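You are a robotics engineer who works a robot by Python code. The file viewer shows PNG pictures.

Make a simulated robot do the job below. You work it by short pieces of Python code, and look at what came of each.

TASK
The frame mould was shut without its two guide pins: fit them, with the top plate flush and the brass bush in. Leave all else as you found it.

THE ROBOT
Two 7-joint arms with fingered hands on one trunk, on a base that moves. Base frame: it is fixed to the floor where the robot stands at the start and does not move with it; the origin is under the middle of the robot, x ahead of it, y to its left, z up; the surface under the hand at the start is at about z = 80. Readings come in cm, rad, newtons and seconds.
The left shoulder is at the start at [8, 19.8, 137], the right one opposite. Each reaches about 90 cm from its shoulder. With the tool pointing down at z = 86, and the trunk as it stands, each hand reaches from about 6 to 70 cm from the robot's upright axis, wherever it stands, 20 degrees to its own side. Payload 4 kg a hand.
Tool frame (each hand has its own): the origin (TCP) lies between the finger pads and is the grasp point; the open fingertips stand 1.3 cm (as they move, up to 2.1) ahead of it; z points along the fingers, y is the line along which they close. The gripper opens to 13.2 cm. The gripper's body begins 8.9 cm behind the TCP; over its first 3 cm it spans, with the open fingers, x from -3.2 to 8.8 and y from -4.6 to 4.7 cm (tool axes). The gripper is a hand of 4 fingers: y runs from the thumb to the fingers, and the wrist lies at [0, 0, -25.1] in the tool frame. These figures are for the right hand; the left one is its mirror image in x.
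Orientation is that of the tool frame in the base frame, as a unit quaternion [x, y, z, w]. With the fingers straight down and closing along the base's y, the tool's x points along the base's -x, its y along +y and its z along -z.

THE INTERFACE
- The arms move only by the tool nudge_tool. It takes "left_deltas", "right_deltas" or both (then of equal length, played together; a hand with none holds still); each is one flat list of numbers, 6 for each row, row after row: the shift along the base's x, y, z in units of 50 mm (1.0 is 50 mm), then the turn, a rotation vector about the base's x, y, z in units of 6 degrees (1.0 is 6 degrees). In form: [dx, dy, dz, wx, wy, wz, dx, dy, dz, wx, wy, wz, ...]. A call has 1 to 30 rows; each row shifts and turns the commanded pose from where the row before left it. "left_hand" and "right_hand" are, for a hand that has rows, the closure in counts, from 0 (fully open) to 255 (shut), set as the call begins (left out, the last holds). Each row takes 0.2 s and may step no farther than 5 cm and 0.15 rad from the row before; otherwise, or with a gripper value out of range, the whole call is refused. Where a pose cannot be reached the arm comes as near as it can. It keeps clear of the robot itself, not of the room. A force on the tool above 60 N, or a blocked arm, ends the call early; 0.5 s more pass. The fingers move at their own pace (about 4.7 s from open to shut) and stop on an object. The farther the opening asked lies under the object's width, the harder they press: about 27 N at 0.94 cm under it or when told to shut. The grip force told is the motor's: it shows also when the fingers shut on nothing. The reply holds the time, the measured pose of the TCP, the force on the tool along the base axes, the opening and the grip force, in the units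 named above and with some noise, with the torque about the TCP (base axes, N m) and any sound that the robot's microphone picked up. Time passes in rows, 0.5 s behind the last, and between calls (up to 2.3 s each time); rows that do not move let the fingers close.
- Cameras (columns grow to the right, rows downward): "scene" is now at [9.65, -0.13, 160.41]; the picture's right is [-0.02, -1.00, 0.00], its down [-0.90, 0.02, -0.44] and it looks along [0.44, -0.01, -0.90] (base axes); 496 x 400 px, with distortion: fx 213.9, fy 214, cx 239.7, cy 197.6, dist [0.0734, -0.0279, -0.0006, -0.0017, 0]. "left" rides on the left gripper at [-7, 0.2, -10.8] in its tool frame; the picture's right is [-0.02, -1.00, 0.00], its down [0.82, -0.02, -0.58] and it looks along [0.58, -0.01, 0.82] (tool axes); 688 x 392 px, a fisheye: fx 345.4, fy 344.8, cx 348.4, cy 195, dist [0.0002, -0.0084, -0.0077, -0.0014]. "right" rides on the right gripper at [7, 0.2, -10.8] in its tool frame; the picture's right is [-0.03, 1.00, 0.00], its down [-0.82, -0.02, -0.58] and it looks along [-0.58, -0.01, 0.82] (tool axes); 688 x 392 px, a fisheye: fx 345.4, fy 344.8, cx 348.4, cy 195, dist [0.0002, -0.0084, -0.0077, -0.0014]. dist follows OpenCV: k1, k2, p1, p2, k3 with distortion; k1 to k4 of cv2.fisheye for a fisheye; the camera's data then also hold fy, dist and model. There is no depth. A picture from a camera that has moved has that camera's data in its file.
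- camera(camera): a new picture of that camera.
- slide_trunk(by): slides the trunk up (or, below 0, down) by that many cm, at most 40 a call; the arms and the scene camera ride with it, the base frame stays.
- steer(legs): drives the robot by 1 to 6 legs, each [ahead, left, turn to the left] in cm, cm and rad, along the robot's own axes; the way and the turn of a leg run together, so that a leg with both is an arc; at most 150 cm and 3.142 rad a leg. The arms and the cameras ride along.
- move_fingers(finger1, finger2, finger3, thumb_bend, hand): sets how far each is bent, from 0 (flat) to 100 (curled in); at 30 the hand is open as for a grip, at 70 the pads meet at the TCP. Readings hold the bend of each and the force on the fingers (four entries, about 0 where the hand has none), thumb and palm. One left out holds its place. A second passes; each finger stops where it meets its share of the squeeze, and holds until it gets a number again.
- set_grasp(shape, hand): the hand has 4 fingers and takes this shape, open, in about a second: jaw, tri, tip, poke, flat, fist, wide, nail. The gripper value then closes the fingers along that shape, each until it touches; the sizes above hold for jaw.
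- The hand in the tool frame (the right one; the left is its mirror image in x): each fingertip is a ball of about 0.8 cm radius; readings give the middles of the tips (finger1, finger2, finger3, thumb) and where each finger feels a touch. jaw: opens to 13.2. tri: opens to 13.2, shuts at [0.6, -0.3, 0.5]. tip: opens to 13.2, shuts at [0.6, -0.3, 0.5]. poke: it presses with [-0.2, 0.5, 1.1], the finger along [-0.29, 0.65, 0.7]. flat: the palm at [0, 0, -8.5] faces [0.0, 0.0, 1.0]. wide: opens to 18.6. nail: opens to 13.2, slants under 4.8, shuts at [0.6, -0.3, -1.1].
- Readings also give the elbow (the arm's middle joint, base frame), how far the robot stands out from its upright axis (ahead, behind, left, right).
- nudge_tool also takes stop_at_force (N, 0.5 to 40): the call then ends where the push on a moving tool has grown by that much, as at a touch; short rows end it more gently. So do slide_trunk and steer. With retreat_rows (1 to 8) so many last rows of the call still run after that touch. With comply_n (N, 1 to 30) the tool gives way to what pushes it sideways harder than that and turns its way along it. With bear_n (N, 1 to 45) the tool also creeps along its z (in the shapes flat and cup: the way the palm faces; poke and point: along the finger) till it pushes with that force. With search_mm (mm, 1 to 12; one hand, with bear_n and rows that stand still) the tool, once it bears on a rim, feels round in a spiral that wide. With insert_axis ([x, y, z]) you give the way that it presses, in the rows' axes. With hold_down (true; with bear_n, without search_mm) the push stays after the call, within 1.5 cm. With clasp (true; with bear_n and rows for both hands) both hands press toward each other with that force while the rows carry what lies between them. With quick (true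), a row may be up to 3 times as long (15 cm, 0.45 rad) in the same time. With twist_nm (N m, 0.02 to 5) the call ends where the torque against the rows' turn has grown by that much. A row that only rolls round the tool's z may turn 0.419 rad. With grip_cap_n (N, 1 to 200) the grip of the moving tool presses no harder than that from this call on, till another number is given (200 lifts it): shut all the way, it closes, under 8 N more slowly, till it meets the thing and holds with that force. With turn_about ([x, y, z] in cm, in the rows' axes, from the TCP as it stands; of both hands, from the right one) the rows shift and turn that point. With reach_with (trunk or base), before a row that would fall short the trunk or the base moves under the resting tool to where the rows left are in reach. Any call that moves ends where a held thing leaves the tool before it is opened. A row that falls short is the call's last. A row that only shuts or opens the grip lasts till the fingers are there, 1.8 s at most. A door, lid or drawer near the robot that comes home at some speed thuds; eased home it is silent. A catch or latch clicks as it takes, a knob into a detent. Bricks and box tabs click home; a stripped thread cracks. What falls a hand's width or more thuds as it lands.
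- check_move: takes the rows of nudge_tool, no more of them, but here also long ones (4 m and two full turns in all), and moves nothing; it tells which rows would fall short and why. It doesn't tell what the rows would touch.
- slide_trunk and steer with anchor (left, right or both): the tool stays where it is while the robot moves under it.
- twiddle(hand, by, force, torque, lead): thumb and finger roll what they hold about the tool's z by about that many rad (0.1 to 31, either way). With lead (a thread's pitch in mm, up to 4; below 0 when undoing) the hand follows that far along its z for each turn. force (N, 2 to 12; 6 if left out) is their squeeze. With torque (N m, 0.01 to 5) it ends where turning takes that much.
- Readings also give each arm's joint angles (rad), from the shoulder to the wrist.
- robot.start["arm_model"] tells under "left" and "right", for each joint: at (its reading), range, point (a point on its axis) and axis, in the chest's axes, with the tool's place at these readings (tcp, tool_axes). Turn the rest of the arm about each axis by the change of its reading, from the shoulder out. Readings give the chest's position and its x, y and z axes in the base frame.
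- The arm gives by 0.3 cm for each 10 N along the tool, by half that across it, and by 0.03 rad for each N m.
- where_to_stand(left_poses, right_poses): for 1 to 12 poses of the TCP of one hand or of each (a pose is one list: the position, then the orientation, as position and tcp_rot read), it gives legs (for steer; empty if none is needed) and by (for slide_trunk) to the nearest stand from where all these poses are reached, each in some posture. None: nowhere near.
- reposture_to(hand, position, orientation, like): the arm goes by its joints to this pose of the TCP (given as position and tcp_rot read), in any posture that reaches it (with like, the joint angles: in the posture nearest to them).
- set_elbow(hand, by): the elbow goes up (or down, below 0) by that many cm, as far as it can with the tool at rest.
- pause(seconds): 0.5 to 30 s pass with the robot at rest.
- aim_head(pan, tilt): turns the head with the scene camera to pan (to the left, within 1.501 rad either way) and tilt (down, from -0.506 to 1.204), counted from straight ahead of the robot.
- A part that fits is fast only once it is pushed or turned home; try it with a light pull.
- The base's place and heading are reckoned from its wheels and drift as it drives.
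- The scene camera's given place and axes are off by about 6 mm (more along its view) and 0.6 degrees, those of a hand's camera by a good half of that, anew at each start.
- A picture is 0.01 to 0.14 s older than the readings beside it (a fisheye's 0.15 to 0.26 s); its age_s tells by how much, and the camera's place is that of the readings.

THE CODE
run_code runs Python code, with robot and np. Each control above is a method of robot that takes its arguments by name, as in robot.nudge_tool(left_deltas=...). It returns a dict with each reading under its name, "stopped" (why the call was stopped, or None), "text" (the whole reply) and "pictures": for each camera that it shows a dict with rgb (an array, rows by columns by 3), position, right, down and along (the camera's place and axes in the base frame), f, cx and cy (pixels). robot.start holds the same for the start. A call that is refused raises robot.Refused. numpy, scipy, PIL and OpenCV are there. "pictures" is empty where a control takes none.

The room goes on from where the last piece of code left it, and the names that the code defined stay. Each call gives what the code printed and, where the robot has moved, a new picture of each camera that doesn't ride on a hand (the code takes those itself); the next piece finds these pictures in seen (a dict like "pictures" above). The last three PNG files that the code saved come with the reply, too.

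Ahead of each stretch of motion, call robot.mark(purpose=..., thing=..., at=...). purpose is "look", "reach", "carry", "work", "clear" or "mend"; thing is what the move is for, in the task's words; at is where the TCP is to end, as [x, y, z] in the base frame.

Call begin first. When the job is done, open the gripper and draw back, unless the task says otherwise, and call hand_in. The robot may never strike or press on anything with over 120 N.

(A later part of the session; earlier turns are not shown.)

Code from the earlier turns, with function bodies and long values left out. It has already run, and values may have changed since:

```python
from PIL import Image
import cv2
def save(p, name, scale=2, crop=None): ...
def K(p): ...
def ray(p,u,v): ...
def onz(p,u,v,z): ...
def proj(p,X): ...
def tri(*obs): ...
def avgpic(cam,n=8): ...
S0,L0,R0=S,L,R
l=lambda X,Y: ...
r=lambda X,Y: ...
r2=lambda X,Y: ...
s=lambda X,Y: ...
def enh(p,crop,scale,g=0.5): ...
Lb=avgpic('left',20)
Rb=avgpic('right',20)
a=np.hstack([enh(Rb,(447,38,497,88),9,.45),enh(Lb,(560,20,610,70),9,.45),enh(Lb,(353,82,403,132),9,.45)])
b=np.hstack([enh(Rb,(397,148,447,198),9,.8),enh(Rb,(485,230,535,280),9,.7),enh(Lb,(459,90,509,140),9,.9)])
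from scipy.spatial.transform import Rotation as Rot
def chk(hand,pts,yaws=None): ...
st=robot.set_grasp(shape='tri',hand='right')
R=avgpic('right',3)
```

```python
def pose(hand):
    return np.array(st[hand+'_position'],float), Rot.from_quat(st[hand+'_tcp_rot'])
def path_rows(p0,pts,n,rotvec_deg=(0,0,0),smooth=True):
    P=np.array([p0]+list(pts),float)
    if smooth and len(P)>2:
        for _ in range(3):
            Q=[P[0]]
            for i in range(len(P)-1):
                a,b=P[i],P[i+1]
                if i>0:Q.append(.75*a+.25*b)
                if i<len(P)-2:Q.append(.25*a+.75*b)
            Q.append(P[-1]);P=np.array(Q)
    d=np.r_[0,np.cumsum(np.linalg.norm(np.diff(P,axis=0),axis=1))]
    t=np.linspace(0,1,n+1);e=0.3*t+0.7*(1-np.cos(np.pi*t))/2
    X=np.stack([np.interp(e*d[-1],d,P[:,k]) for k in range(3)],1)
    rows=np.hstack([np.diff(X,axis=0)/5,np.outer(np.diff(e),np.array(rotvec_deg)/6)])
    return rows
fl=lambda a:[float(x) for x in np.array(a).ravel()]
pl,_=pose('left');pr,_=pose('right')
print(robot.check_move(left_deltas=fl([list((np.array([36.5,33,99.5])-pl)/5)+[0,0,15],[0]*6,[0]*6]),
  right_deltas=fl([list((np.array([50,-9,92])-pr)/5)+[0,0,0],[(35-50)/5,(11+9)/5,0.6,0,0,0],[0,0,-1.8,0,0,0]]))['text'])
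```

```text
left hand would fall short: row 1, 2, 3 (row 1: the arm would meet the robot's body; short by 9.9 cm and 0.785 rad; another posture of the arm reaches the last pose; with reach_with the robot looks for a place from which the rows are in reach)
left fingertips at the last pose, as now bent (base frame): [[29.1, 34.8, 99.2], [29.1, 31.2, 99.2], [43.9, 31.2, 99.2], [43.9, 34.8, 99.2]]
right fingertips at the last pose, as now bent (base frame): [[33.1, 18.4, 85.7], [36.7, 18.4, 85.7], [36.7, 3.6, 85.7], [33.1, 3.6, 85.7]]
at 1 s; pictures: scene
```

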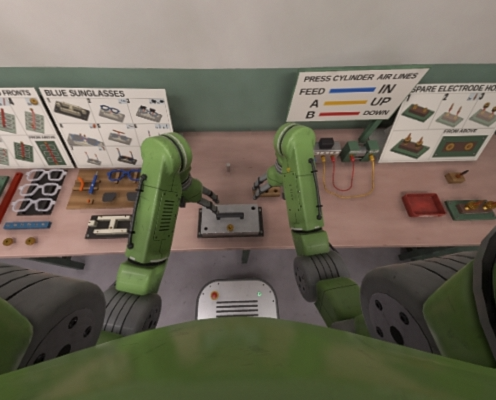

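```python
for tgt,yaw in (([40,33,97],0),([42,32,96],0),([42,32,96],80),([44,31,95],75)):
    print(tgt,yaw,robot.check_move(left_deltas=fl([list((np.array(tgt)-pl)/5)+[0,0,yaw/6],[0]*6,[0]*6]),
  right_deltas=fl([list((np.array([50,-9,92])-pr)/5)+[0,0,0],[(35-50)/5,(11+9)/5,0.6,0,0,0],[0,0,-1.8,0,0,0]]))['text'])
```

```text
[40, 33, 97] 0 left hand would fall short: row 1, 2, 3 (row 1: the arm would meet the robot's body; short by 10.0 cm and 0.0 rad; another posture of the arm reaches the last pose; with reach_with the robot looks for a place from which the rows are in reach)
left fingertips at the last pose, as now bent (base frame): [[41.8, 40.4, 96.7], [38.2, 40.4, 96.7], [38.2, 25.6, 96.7], [41.8, 25.6, 96.7]]
right fingertips at the last pose, as now bent (base frame): [[33.1, 18.4, 85.7], [36.7, 18.4, 85.7], [36.7, 3.6, 85.7], [33.1, 3.6, 85.7]]
[42, 32, 96] 0 every row is in reach
left fingertips at the last pose, as now bent (base frame): [[43.8, 39.4, 95.7], [40.2, 39.4, 95.7], [40.2, 24.6, 95.7], [43.8, 24.6, 95.7]]
right fingertips at the last pose, as now bent (base frame): [[33.1, 18.4, 85.7], [36.7, 18.4, 85.7], [36.7, 3.6, 85.7], [33.1, 3.6, 85.7]]
[42, 32, 96] 80 every row is in reach
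left fingertips at the last pose, as now bent (base frame): [[35.0, 35.0, 95.7], [34.4, 31.5, 95.7], [49.0, 28.9, 95.7], [49.6, 32.4, 95.7]]
right fingertips at the last pose, as now bent (base frame): [[33.1, 18.4, 85.7], [36.7, 18.4, 85.7], [36.7, 3.6, 85.7], [33.1, 3.6, 85.7]]
[44, 31, 95] 75 every row is in reach
left fingertips at the last pose, as now bent (base frame): [[37.3, 34.6, 94.7], [36.4, 31.1, 94.7], [50.7, 27.3, 94.7], [51.6, 30.8, 94.7]]
right fingertips at the last pose, as now bent (base frame): [[33.1, 18.4, 85.7], [36.7, 18.4, 85.7], [36.7, 3.6, 85.7], [33.1, 3.6, 85.7]]
at 1 s; pictures: scene
```

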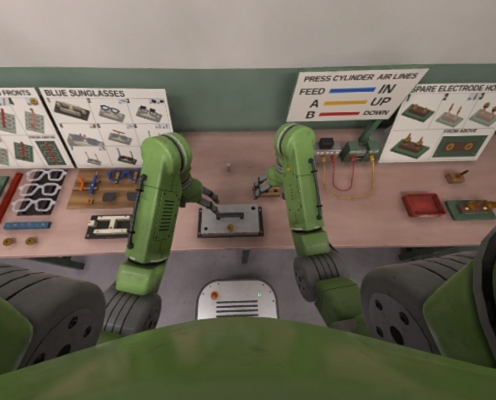

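```python
def show(st,h='right'):
    print('t',st['time_s'],'stopped',st['stopped'])
    for k in ('position','tcp_rot','ft_force','wrist_torque','gripper_width','grip_force','bend','finger forces','fingertips'):
        print(' ',k,st.get(h+'_'+k))
    known=set(robot.start.keys())
    for k in st:
        if k not in known: print('  *',k,st[k])
lr=path_rows(pl,[(43,31,97)],14,(0,0,78)); rr=path_rows(pr,[(50.6,-9.0,90)],14)
c=robot.check_move(left_deltas=fl(lr),right_deltas=fl(rr))['text'];print(c)
if c.startswith('every'):
    st=robot.nudge_tool(left_deltas=fl(lr),right_deltas=fl(rr),right_hand=175)
    print(st['text'])
    R1=avgpic('right',6);L1=avgpic('left',6);save(R1,'r.png',2);save(L1,'l.png',2)
```

```text
every row is in reach
left fingertips at the last pose, as now bent (base frame): [[36.2, 34.2, 96.7], [35.4, 30.7, 96.7], [49.9, 27.6, 96.7], [50.6, 31.2, 96.7]]
right fingertips at the last pose, as now bent (base frame): [[48.6, -1.6, 89.7], [52.2, -1.6, 89.7], [52.2, -16.4, 89.7], [48.6, -16.4, 89.7]]
time_s: 4.7
left_position: [42.91, 30.89, 97.16]
left_tcp_rot: [-0.629, 0.777, 0.003, 0.001]
left_ft_force: [0.4, -0.7, 0.6]
left_wrist_torque: [-0.02, 0.02, 0.02]
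left_gripper_width: 13.21
left_grip_force: 0.1
left_shape: jaw
left_bend: [30.0, 30.0, 30.0, 30.0]
left_finger forces: [0.0, 0.0, 0.0, 0.0, 0.0, 0.0]
left_fingertips: [[-1.77, 7.44, 0.47], [1.76, 7.45, 0.51], [1.84, -7.47, 0.5], [-1.82, -7.42, 0.45]]
left_joint angles: [0.305, -0.485, 1.335, 1.136, 2.053, 2.625, -1.6]
left_elbow: [14.68, 21.95, 113.4]
right_position: [50.54, -8.92, 90.14]
right_tcp_rot: [0.0, 1.0, 0.0, -0.001]
right_ft_force: [0.0, 0.4, 0.3]
right_wrist_torque: [0.02, -0.02, -0.04]
right_gripper_width: 4.27
right_grip_force: 0.2
right_shape: tri
right_bend: [58.0, 58.0, 58.0, 57.0]
right_finger forces: [0.1, 0.0, 0.0, 0.1, 0.0, 0.0]
right_fingertips: [[1.82, 2.95, 0.53], [-1.77, 3.0, 0.5], [-1.85, -2.78, 0.44], [1.86, -2.84, 0.52]]
right_joint angles: [-0.248, 0.026, 0.637, 1.241, 2.197, 2.449, 0.874]
right_elbow: [21.3, -16.21, 108.61]
left joints allow a turn about the tool's z of: [1.571, -4.712]
right joints allow a turn about the tool's z of: [2.269, -4.189]
trunk travel left (down, up): [-77.9, 6.1]
robot x, y, heading: [0.03, 0.33, 0.001]
stands out: [56.5, 27.5, 40.4, 27.9]
chest position: [0.28, 0.01, 136.68]
chest axes: [[1.0, 0.0, -0.002], [0.0, 1.0, -0.0006], [0.002, 0.0006, 1.0]]
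head pan, tilt: [-0.023, 1.119]
at 5 s; pictures: scene, r.png, l.png
```

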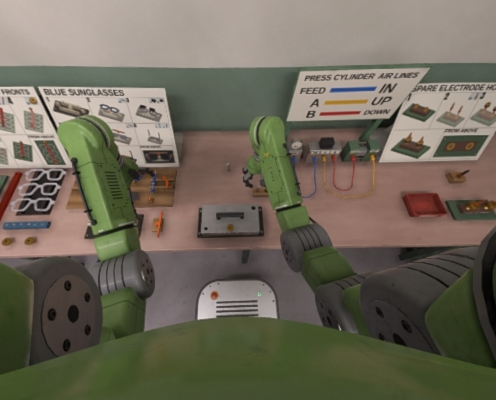

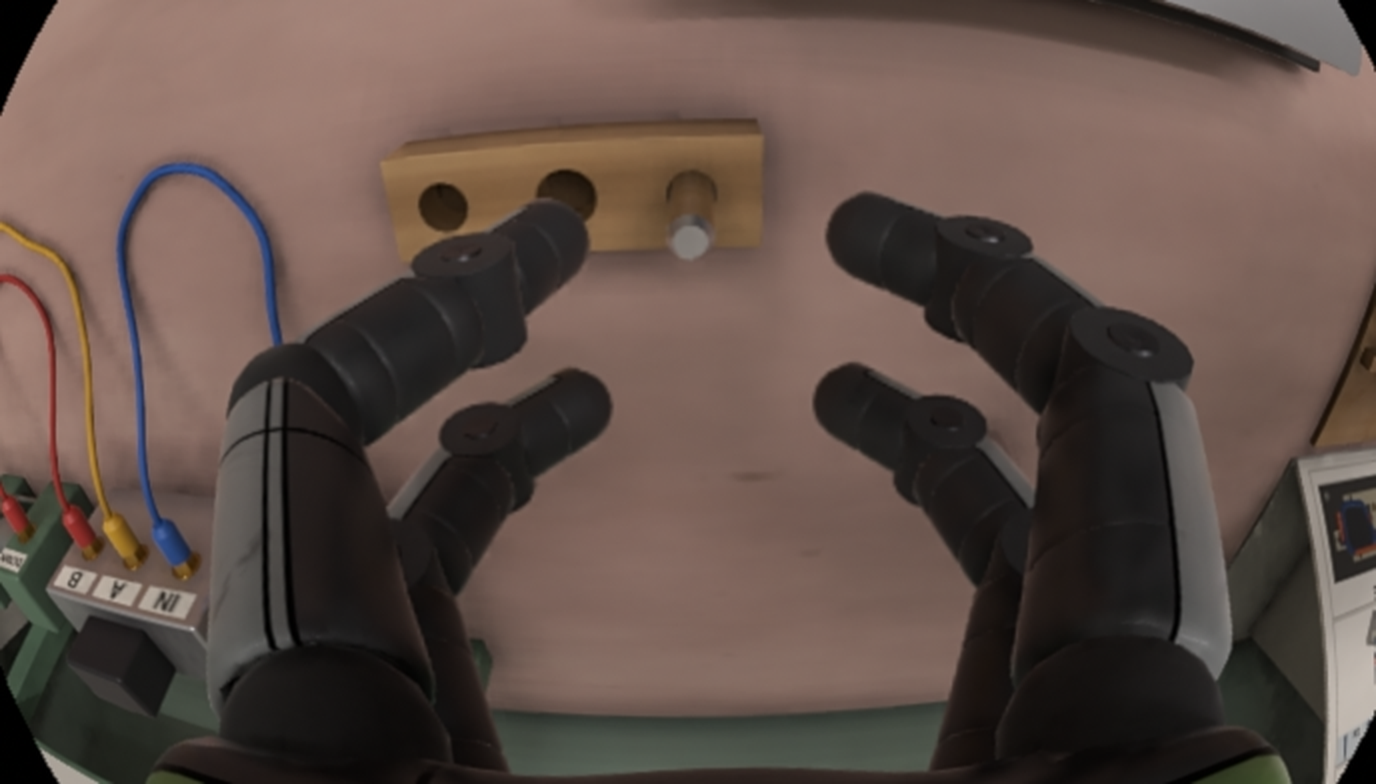

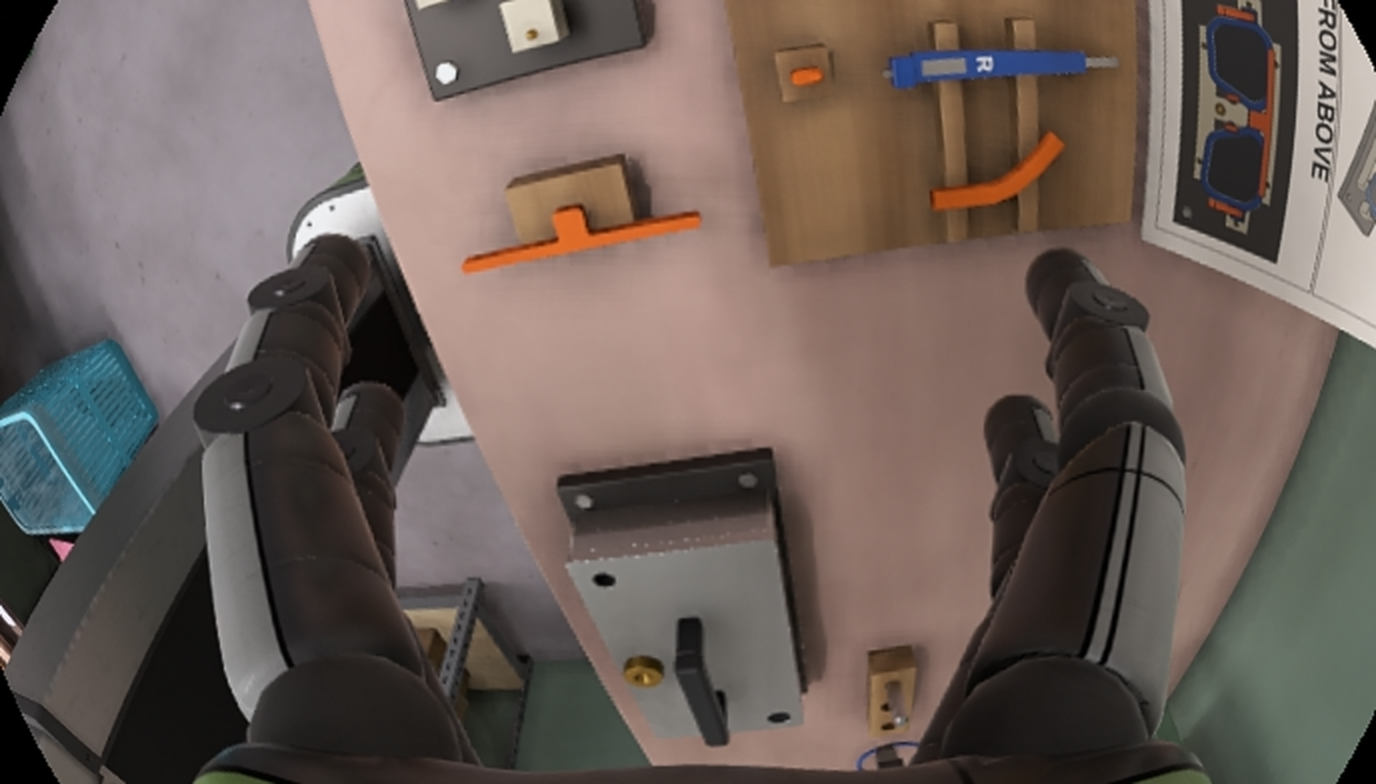

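```python
st0=robot.start; st1=st
def tipsW(s,h='right'):
    return np.array(s[h+'_position'])+Rot.from_quat(s[h+'_tcp_rot']).apply(np.array(s[h+'_fingertips']))
def sphere_outline(p,C,rad,n=60):
    d=C-p['position'];D=np.linalg.norm(d);d/=D
    a=np.cross(d,[0.3,0.2,1]);a/=np.linalg.norm(a);b=np.cross(d,a)
    al=np.arcsin(rad/D);t=np.linspace(0,2*np.pi,n,endpoint=False)
    return proj(p,p['position']+D*(np.cos(al)*d+np.sin(al)*(np.outer(np.cos(t),a)+np.outer(np.sin(t),b))))
def tile(p,c,half,scale,pts=(),g=0.7):
    x0=int(round(c[0]))-half;y0=int(round(c[1]))-half
    im=np.pad(p['rgb'],((200,200),(200,200),(0,0)))[y0+200:y0+200+2*half,x0+200:x0+200+2*half]
    im=((im/255.)**g*255).astype(np.uint8)
    im=cv2.resize(im,None,fx=scale,fy=scale,interpolation=cv2.INTER_CUBIC)
    cols=[(255,0,0),(0,255,0),(0,128,255),(255,255,0)]
    for k,P in enumerate(pts):
        for u,v in P: cv2.circle(im,(int(round((u+.5-x0)*scale)),int(round((v+.5-y0)*scale))),1,cols[k%4],-1)
    cv2.putText(im,f'{x0},{y0} x{scale}',(3,14),0,0.45,(255,255,0),1)
    return im
rows=[]
for p,s_ in ((R0,st0),(R1,st1)):
    rows.append(np.hstack([tile(p,proj(p,C)[0],40,4,[sphere_outline(p,C,.8)]) for C in tipsW(s_)]))
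Image.fromarray(np.vstack(rows)).save('a.png')
save(L1,'l.png',6,(260,210,480,385))
print(robot.camera(camera='right').keys())
```

```text
dict_keys(['stopped', 'text', 'taken', 'pictures'])
at 5 s; pictures: a.png, l.png
```

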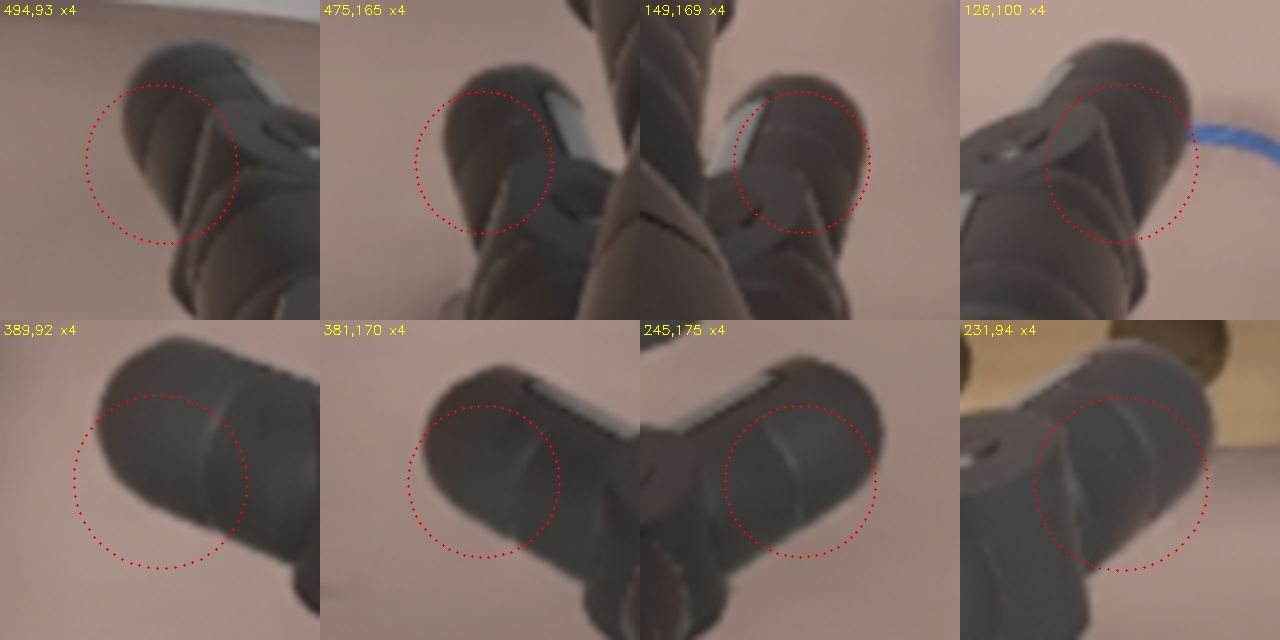

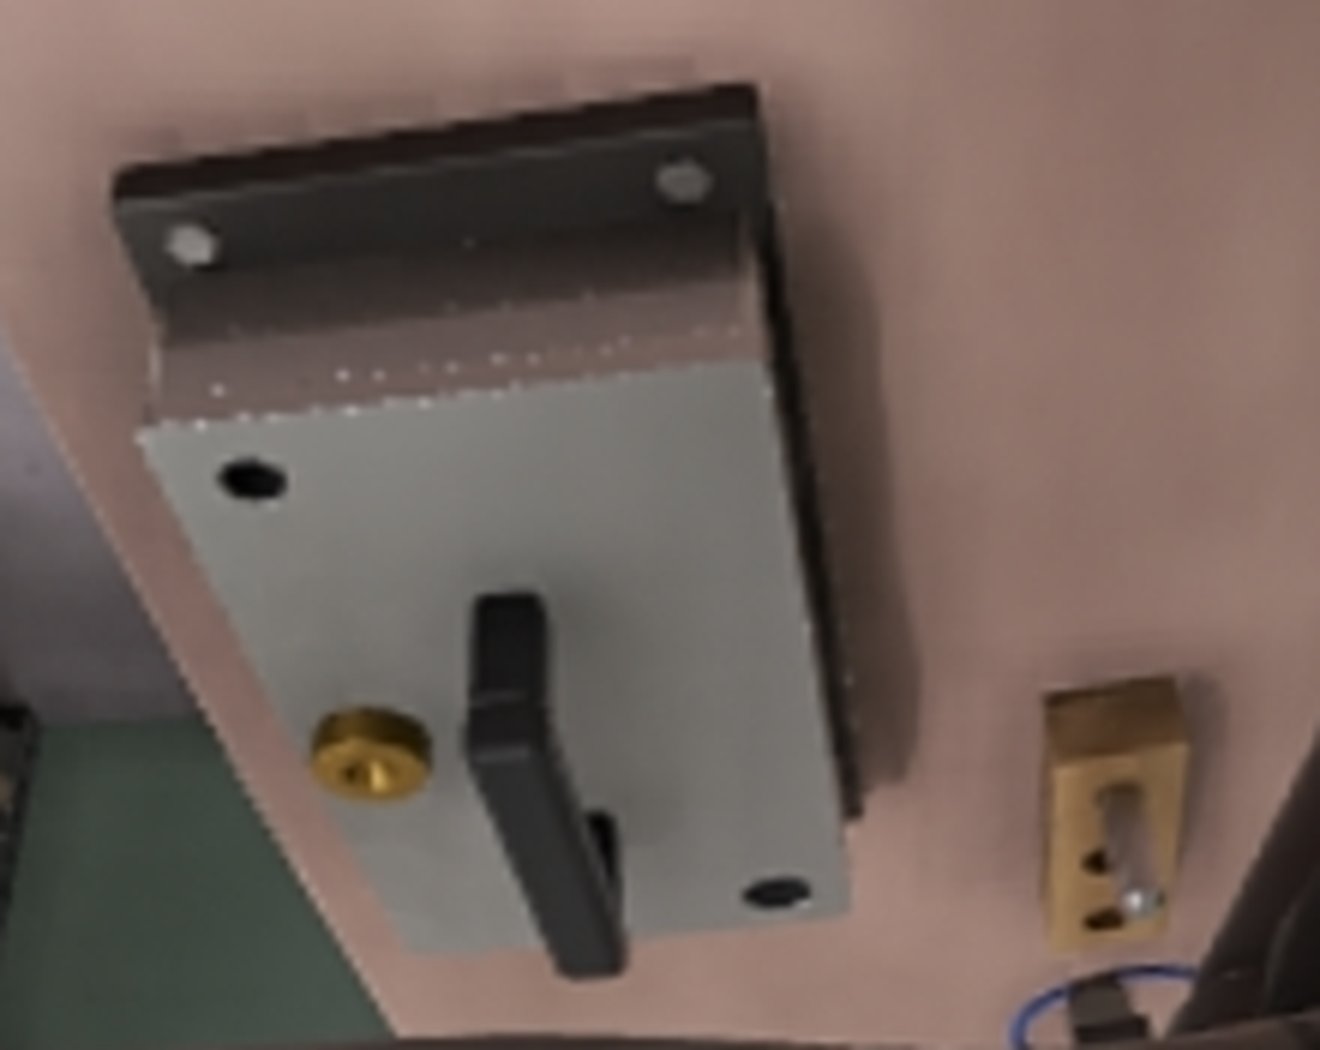

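```python
from scipy.ndimage import map_coordinates, gaussian_filter
from scipy.optimize import least_squares
def edge_pts(p,c,r0,r1,a0,a1,sign=1,n=24,ch=None):
    g=p['rgb'].astype(float); g=g.mean(2) if ch is None else g@np.array(ch,float)
    g=gaussian_filter(g,.6);out=[]
    for a in np.radians(np.linspace(a0,a1,n)):
        rs=np.arange(r0,r1,.1);v=map_coordinates(g,[c[1]+rs*np.sin(a),c[0]+rs*np.cos(a)],order=3,mode='nearest')
        d=sign*np.gradient(v);i=np.argmax(d);out.append((c[0]+rs[i]*np.cos(a),c[1]+rs[i]*np.sin(a)))
    return np.array(out)
tipobs=[]
spec=[(R0,st0,'right',[((542.2,122),160,280),((522,198.2),170,280),((188.5,204.2),260,370),((164.7,129),255,375)]),
      (R1,st1,'right',[((434,117),125,255),((424.7,200),135,255),((286.5,202.5),280,405),((272.5,120.5),335,410)]),
      (L1,st1,'left',[((165,136),275,375),((185,209),290,370),((532.5,144),165,280),((509,215),170,280)])]
tiles=[]
for p,s_,h,lst in spec:
    W=tipsW(s_,h);U=proj(p,W);tl=[]
    for c,a0,a1 in lst:
        i=np.argmin(np.linalg.norm(U-c,axis=1))
        src=L0 if h=='left' and c[0]<300 else p
        E=edge_pts(src,c,13,26,a0,a1,ch=(1,0,0));tipobs.append((p,h,W[i],E))
        tl.append(tile(src,c,40,4,[E]))
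    tiles.append(np.hstack(tl))
Image.fromarray(np.vstack(tiles)).save('a.png')
def blob(p,c,r0,r1,sign=1,ch=None):
    for _ in range(2):
        E=edge_pts(p,c,r0,r1,0,350,sign,36,ch);el=cv2.fitEllipse(E.astype(np.float32));c=el[0]
    return np.array(c),E
F={}
tl=[]
for name,p,c,r0,r1,sg,ch in [('big',R0,(472,63),8,16,1,None),('big',L0,(584,44),4,12,1,None),('big',L1,(389,358),1,7,1,None),
   ('small',L0,(377.5,106.5),4,11,1,None),('small',L1,(301.5,289.3),2,8,1,None),
   ('rk3',R0,(322.7,163),6,13,1,None),('rk3',R1,(221,103),8,15,1,None),
   ('pin1',R0,(425.5,187),3,8,-1,(0,1,0)),('pin1',R1,(344.5,120.3),5,11,-1,(0,1,0))]:
    c,E=blob(p,c,r0,r1,sg,ch);F.setdefault(name,[]).append((p,c));print(name,c);tl.append(tile(p,c,18,8,[E,[c]]))
tl.append(tl[-1]*0)
Image.fromarray(np.vstack([np.hstack(tl[:5]),np.hstack(tl[5:])])).save('b.png')
```

```text
big [472.23  63.1 ]
big [583.98  43.85]
big [389.11 358.36]
small [377.42 106.69]
small [301.6  289.57]
rk3 [322.78 163.35]
rk3 [221.2  103.25]
pin1 [426.15 187.3 ]
pin1 [344.61 120.72]
at 5 s; pictures: a.png, b.png
```

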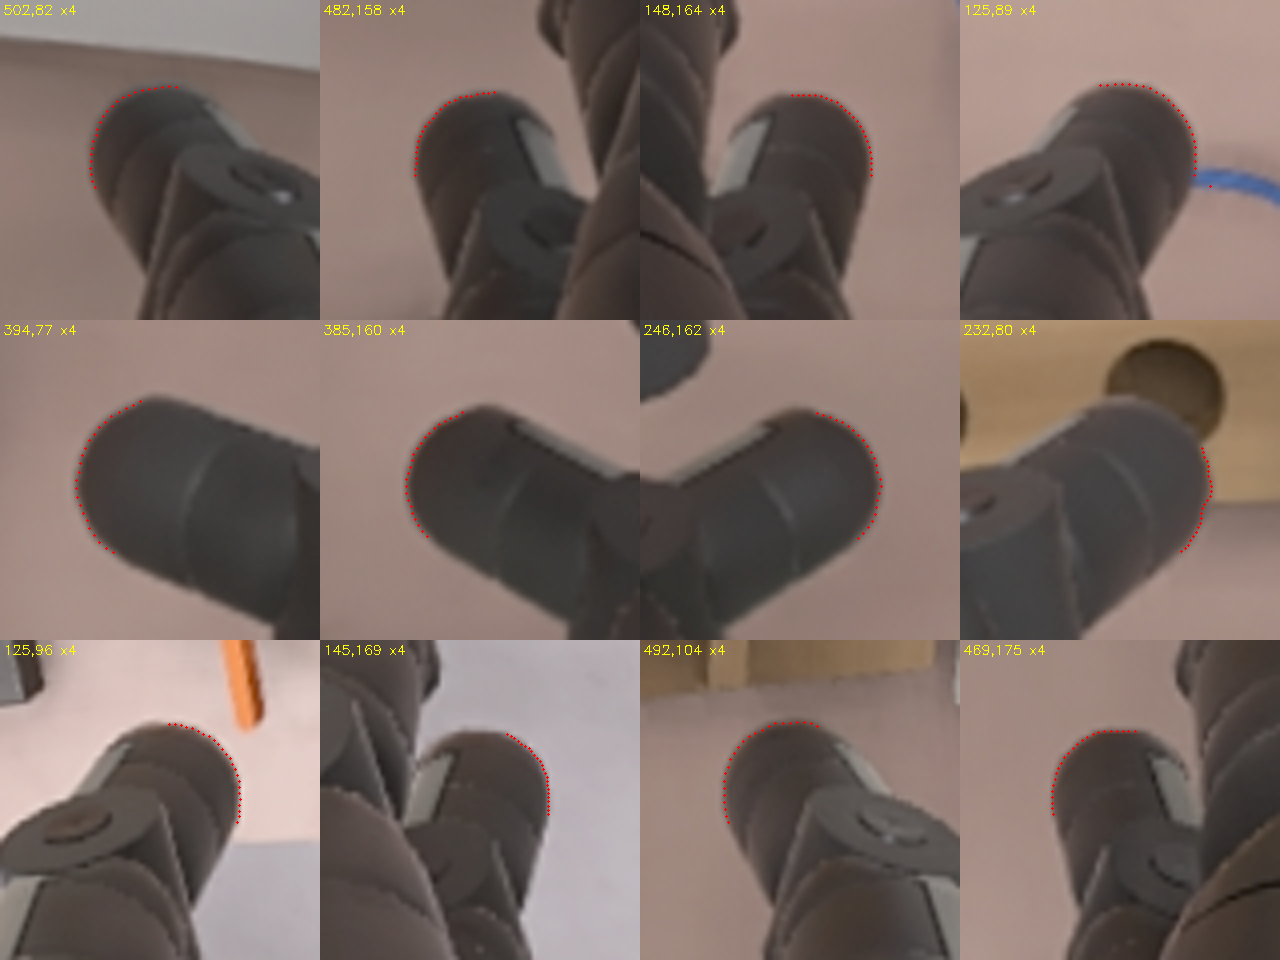

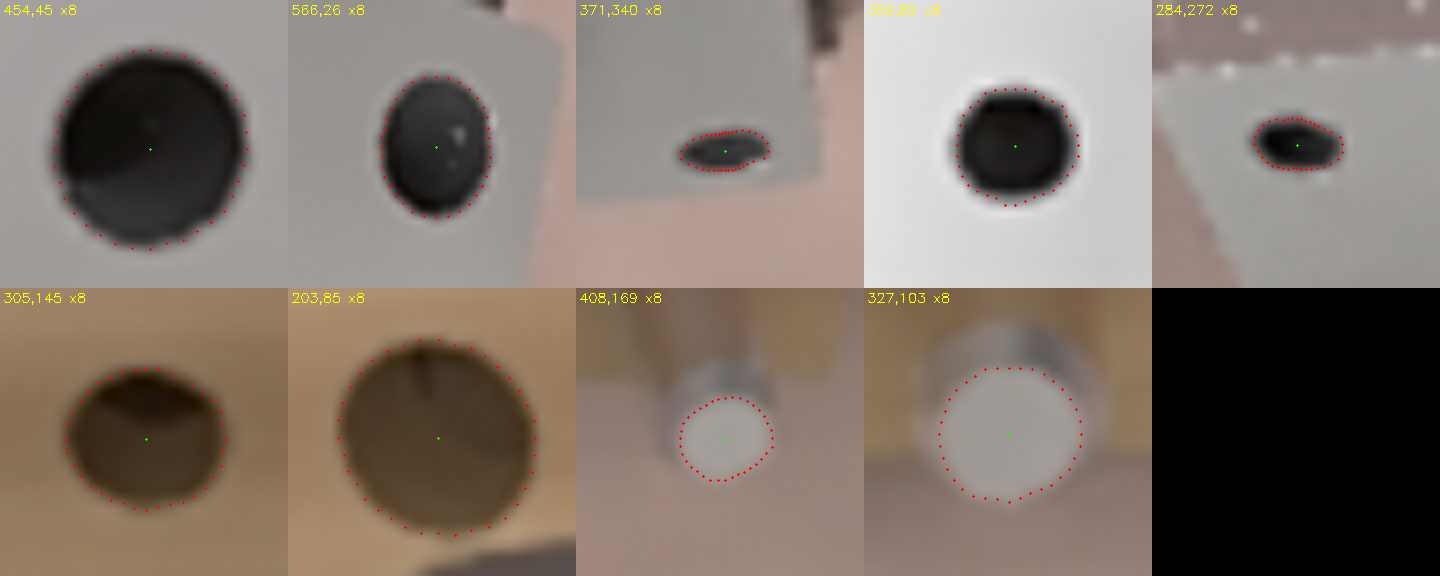

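```python
for p,c in ((R0,'right'),(R1,'right'),(L0,'left'),(L1,'left'),(S0,'scene')): p['cam']=c
def add(name,*obs):
    for p,u,v in obs: F.setdefault(name,[]).append((p,np.array([u,v])))
l1=lambda X,Y:(L1,260+X/6-.5,210+Y/6-.5)
q=lambda p,X,Y:(p,X/2-.5,Y/2-.5)
s12=lambda X,Y:(S0,190+X/12-.5,150+Y/12-.5)
add('pin1',l1(1138,906))
add('rkA',r(825,715),q(R1,763,135),l1(1055,765))
add('rkB',r(800,902),q(R1,761,245),l1(1188,742))
add('rkC',r(795,657),q(R1,757,119),l1(1045,693))
add('rkD',r(94,725),q(R1,381,162))
add('smudge',r(718,1283),q(R1,752,477),s12(722,208))
add('small',r2(1338,17),s12(191,943));add('big',s12(760,697));add('rk3',s12(1028,490))
def corr(p,cal=None,dp=None):
    cal=CAL if cal is None else cal
    x=cal[p['cam']];M=np.stack([p['right'],p['down'],p['along']],1)
    M2=M@Rot.from_rotvec(x[3:]).as_matrix()
    o=dict(p);o['position']=p['position']+M@x[:3]+(0 if dp is None else dp);o['right'],o['down'],o['along']=M2.T
    return o
def rays(p,E):
    pt=np.array(E,float)[None]
    n=(cv2.fisheye.undistortPoints(pt,K(p),np.array(p['dist'],float)) if p['model']=='fisheye' else cv2.undistortPoints(pt,K(p),np.array(p['dist'],float))).reshape(-1,2)
    d=np.outer(n[:,0],p['right'])+np.outer(n[:,1],p['down'])+p['along']
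    return d/np.linalg.norm(d,axis=1)[:,None]
def BA(verbose=True):
    global CAL,PT
    names=[n for n in F if len(F[n])>1]
    X0=[tri(*[(p,c[0],c[1]) for p,c in F[n]])[0] for n in names]
    ids=list({id(p) for n in names for p,c in F[n]})
    def un(x): return {'right':x[:6],'left':x[6:12],'scene':x[12:18]},x[18],x[19:19+3*len(names)].reshape(-1,3),x[19+3*len(names):].reshape(-1,3)
    def res(x):
        cal,rad,X,DP=un(x);o=[]
        for k,(a,b) in (('right',(.25,.005)),('left',(.25,.005)),('scene',(.5,.009))): o+=[cal[k][:3]/a,cal[k][3:]/b]
        o.append([(rad-.8)/.03]);o.append(DP.ravel()/.04)
        for p,h,C,E in tipobs:
            pc=corr(p,cal);d=rays(pc,E);v=C-pc['position']
            o.append(np.clip(np.linalg.norm(np.cross(d,v),axis=1)-rad,-5,5)/.1)
        for n,Xn in zip(names,X):
            for p,c in F[n]: o.append((proj(corr(p,cal,DP[ids.index(id(p))]),Xn)[0]-c)/(.35 if p['cam']=='scene' else .7))
        return np.concatenate(o)
    sol=least_squares(res,np.r_[np.zeros(18),.8,np.ravel(X0),np.zeros(3*len(ids))],loss='soft_l1',f_scale=2)
    CAL,rad,X,DP=un(sol.x);PT=dict(zip(names,X))
    if verbose:
        for k in CAL:print(k,CAL[k][:3],np.degrees(CAL[k][3:]))
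        print('rad',rad,'cost',sol.cost)
        for n in names:print(n,PT[n],[round(float(np.linalg.norm(proj(corr(p),PT[n])[0]-c)),1) for p,c in F[n]])
        print([round(float(np.mean(np.linalg.norm(np.cross(rays(corr(p),E),C-corr(p)['position']),axis=1))),2) for p,h,C,E in tipobs])
BA()
rows=[]
for p,s_ in ((R0,st0),(R1,st1)):
    p=corr(p);rows.append(np.hstack([tile(p,proj(p,C)[0],40,4,[sphere_outline(p,C,.8)]) for C in tipsW(s_)]))
Image.fromarray(np.vstack(rows)).save('a.png')
def circ(C,rad,n=48):
    t=np.linspace(0,2*np.pi,n,endpoint=False);return np.array(C)+rad*np.stack([np.cos(t),np.sin(t),0*t],1)
P=PT['pin1'];zr=PT['rk3'][2]
Image.fromarray(np.hstack([tile(corr(p),proj(corr(p),P-[0,0,1.5])[0],32,7,[proj(corr(p),circ(P-[0,0,.25],.5)),proj(corr(p),circ([P[0],P[1],zr],.5)),proj(corr(p),circ([P[0],P[1],zr],.7))]) for p in (R0,R1,L1)])).save('b.png')
```

```text
right [-0.13  0.34  0.53] [-0.04 -0.02 -0.05]
left [-0.29 -0.   -0.28] [0.17 0.25 0.14]
scene [ 0.27 -0.16  0.55] [-0.19  0.56  0.16]
rad 0.809161445505545 cost 49.462008922297656
big [41.85 -6.89 84.76] [0.4, 1.2, 0.7, 0.1]
small [34.21 10.76 84.79] [1.4, 1.1, 0.3, 0.1]
rk3 [ 50.49 -16.7   82.02] [0.8, 1.2, 0.2]
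pin1 [50.53 -9.29 85.51] [0.8, 1.2, 1.2]
rkA [48.79 -7.31 82.05] [0.9, 1.4, 0.3]
rkB [52.14 -7.32 82.07] [1.2, 1.6, 0.2]
rkC [48.82 -7.3  79.87] [0.6, 1.3, 0.6]
rkD [ 48.83 -18.47  81.99] [0.5, 1.0]
smudge [63.6  -7.11 79.5 ] [0.6, 0.9, 0.5]
[0.78, 0.79, 0.76, 0.83, 0.81, 0.85, 0.85, 0.79, 0.83, 0.81, 0.82, 0.8]
at 5 s; pictures: a.png, b.png
```

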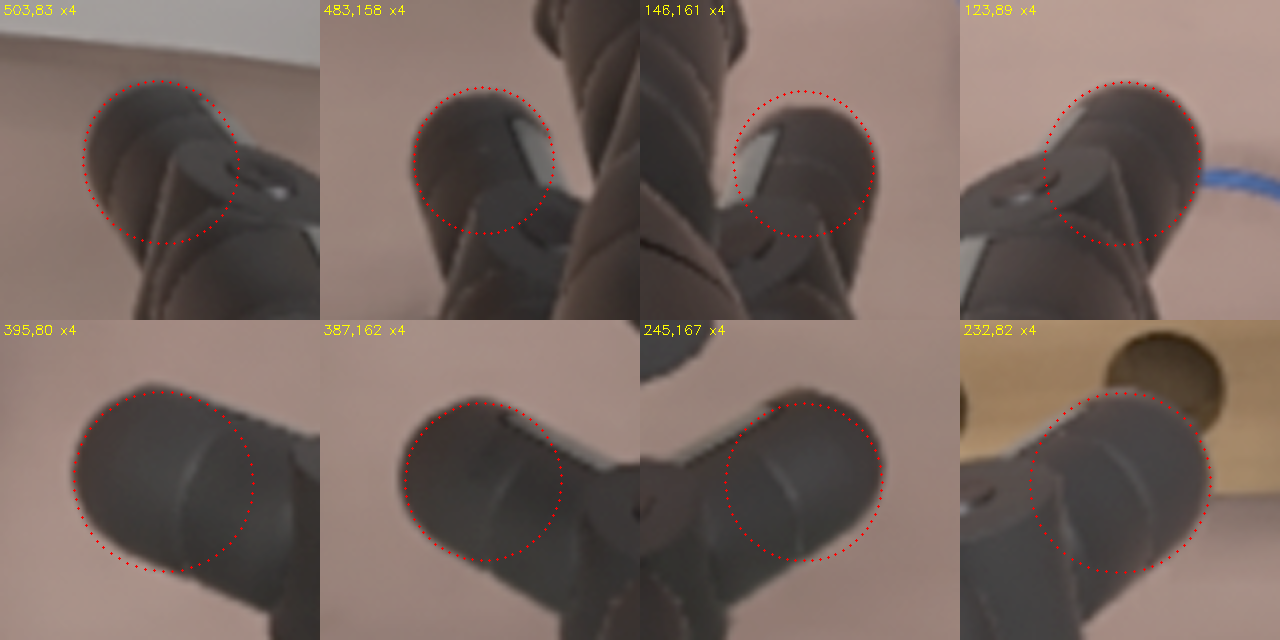

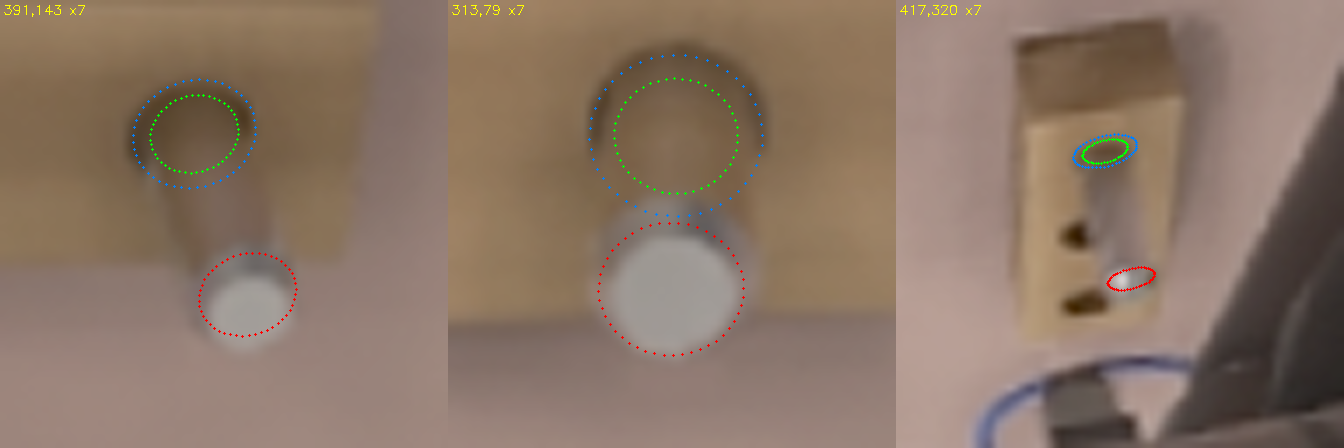

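```python
def rect(p,C,half=1.5,res=0.01,ax=((0,-1,0),(-1,0,0))):
    p=corr(p);g=np.arange(-half,half+1e-6,res);a,b=np.meshgrid(g,g)
    X=np.array(C)+a.reshape(-1,1)*np.array(ax[0])+b.reshape(-1,1)*np.array(ax[1])
    U=proj(p,X).astype(np.float32).reshape(len(g),len(g),2)
    return cv2.remap(p['rgb'],U[...,0],U[...,1],cv2.INTER_CUBIC)
def dia(p,c,z,r0,r1,sign=1,gam=2.2,ch=None):
    p2=dict(p);p2['rgb']=(p['rgb']/255.)**gam
    c,E=blob(p2,c,r0,r1,sign,ch);pc=corr(p);X=np.array([onz(pc,u,v,z) for u,v in E])[:,:2]
    el=cv2.fitEllipse((X*100).astype(np.float32));return np.array(el[0])/100,np.array(el[1])/100
np.set_printoptions(precision=3,suppress=True)
for g in (1,2.2):
    print(g,'big',dia(R0,(472,63),84.78,8,16,gam=g),dia(L0,(584,44),84.78,4,12,gam=g))
    print(g,'small',dia(L0,(377.5,106.5),84.78,4,11,gam=g),dia(L1,(301.5,289.3),84.78,2,8,gam=g))
    print(g,'rk3',dia(R0,(322.7,163),82,6,13,gam=g),dia(R1,(221,103),82,8,15,gam=g))
    print(g,'rk2',dia(R0,(371.7,162),82,6,14,gam=g))
    print(g,'pin top',dia(R1,(344.5,120.3),85.5,5,11,-1,gam=g,ch=(0,1,0)))
def grid(im,half,res,step=0.2):
    im=im.copy();n=im.shape[0]
    for t in np.arange(-half,half+1e-6,step):
        k=int(round((t+half)/res));ln=14 if abs(round(t)-t)<1e-3 else 6
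        cv2.line(im,(k,0),(k,ln),(255,255,0));cv2.line(im,(0,k),(ln,k),(255,255,0));cv2.line(im,(k,n//2-2),(k,n//2+2),(255,0,0));cv2.line(im,(n//2-2,k),(n//2+2,k),(255,0,0))
    return im
def stretch(im):
    im=im.astype(float);lo=np.percentile(im,1,axis=(0,1));hi=np.percentile(im,99.5,axis=(0,1));return np.clip((im-lo)/(hi-lo)*255,0,255).astype(np.uint8)
R1b=avgpic('right',20);R1b['cam']='right';L1b=avgpic('left',20);L1b['cam']='left'
ims=[grid(stretch(rect(p,C,1.2,.005)),1.2,.005) for p,C in ((R1b,PT['pin1']-[0,0,.4]),(R0,PT['pin1']-[0,0,.4]),(L1b,PT['pin1']-[0,0,2]),(L0,PT['small']),(R0,PT['big']),(L1b,PT['small']))]
Image.fromarray(np.vstack([np.hstack(ims[:3]),np.hstack(ims[3:])])).save('a.png')
```

```text
1 big (array([41.876, -6.908]), array([1.6  , 1.614])) (array([41.971, -6.864]), array([1.615, 1.624]))
1 small (array([34.312, 10.798]), array([1.201, 1.224])) (array([34.098, 10.59 ]), array([1.078, 1.202]))
1 rk3 (array([ 50.57 , -16.741]), array([1.553, 1.563])) (array([ 50.428, -16.682]), array([1.572, 1.59 ]))
1 rk2 (array([ 50.57 , -12.937]), array([1.746, 1.77 ]))
1 pin top (array([50.481, -9.274]), array([0.832, 0.886]))
2.2 big (array([41.875, -6.909]), array([1.664, 1.673])) (array([41.964, -6.859]), array([1.66, 1.7 ]))
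2.2 small (array([34.305, 10.806]), array([1.289, 1.302])) (array([34.094, 10.608]), array([1.213, 1.299]))
2.2 rk3 (array([ 50.566, -16.74 ]), array([1.62 , 1.638])) (array([ 50.427, -16.682]), array([1.62 , 1.626]))
2.2 rk2 (array([ 50.569, -12.939]), array([1.815, 1.842]))
2.2 pin top (array([50.481, -9.272]), array([0.816, 0.869]))
at 5 s; pictures: a.png
```

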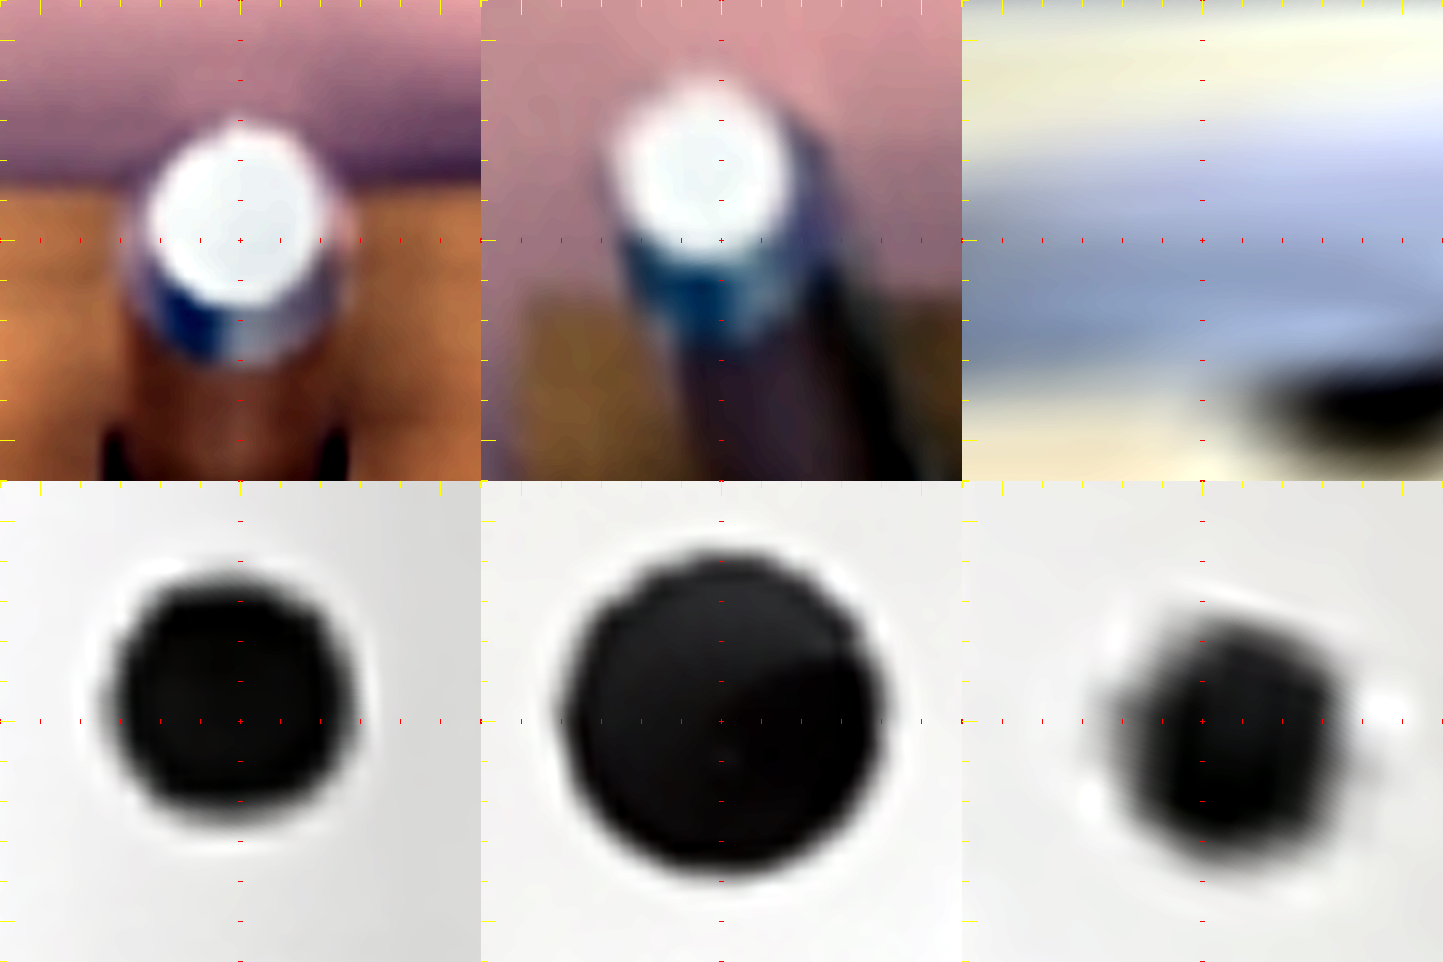

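```python
def go(pts,n,rot=(0,0,0),hand=None,still=0,**kw):
    global st
    p0,_=pose('right');rows=path_rows(p0,pts,n,rot)
    if still: rows=np.vstack([rows,np.zeros((still,6))])
    if hand is not None: kw['right_hand']=hand
    st=robot.nudge_tool(right_deltas=fl(rows),**kw);show(st);return st
def pic(cam,n=8):
    p=avgpic(cam,n);p['cam']=cam;return p
tgt=[48.68,-9.33,85.1]
robot.mark(purpose='reach',thing='thin guide pin',at=tgt)
go([(48.7,-9.33,87.2),tgt],8,hand=200,grip_cap_n=16)
st2=st;R2=pic('right');L2=pic('left')
save(R2,'r.png',5,(230,60,470,260));save(L2,'l.png',8,(400,300,500,385))
print(tipsW(st))
```

```text
t 6.6 stopped None
  position [48.46, -9.49, 85.27]
  tcp_rot [0.0, 1.0, 0.0, -0.002]
  ft_force [0.4, 1.3, -0.8]
  wrist_torque [0.0, 0.05, 0.03]
  gripper_width 2.85
  grip_force 0.2
  bend [62.0, 62.0, 61.0, 61.0]
  finger forces [0.1, 0.0, 0.0, 0.1, 0.0, 0.1]
  fingertips [[1.77, 2.21, 0.57], [-1.82, 2.24, 0.47], [-1.8, -2.15, 0.57], [1.79, -2.2, 0.48]]
  * right joints allow a turn about the tool's z of [1.92, -4.189]
[[ 46.688  -7.28   84.707]
 [ 50.278  -7.25   84.793]
 [ 50.258 -11.64   84.693]
 [ 46.668 -11.69   84.797]]
at 7 s; pictures: scene, r.png, l.png
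```

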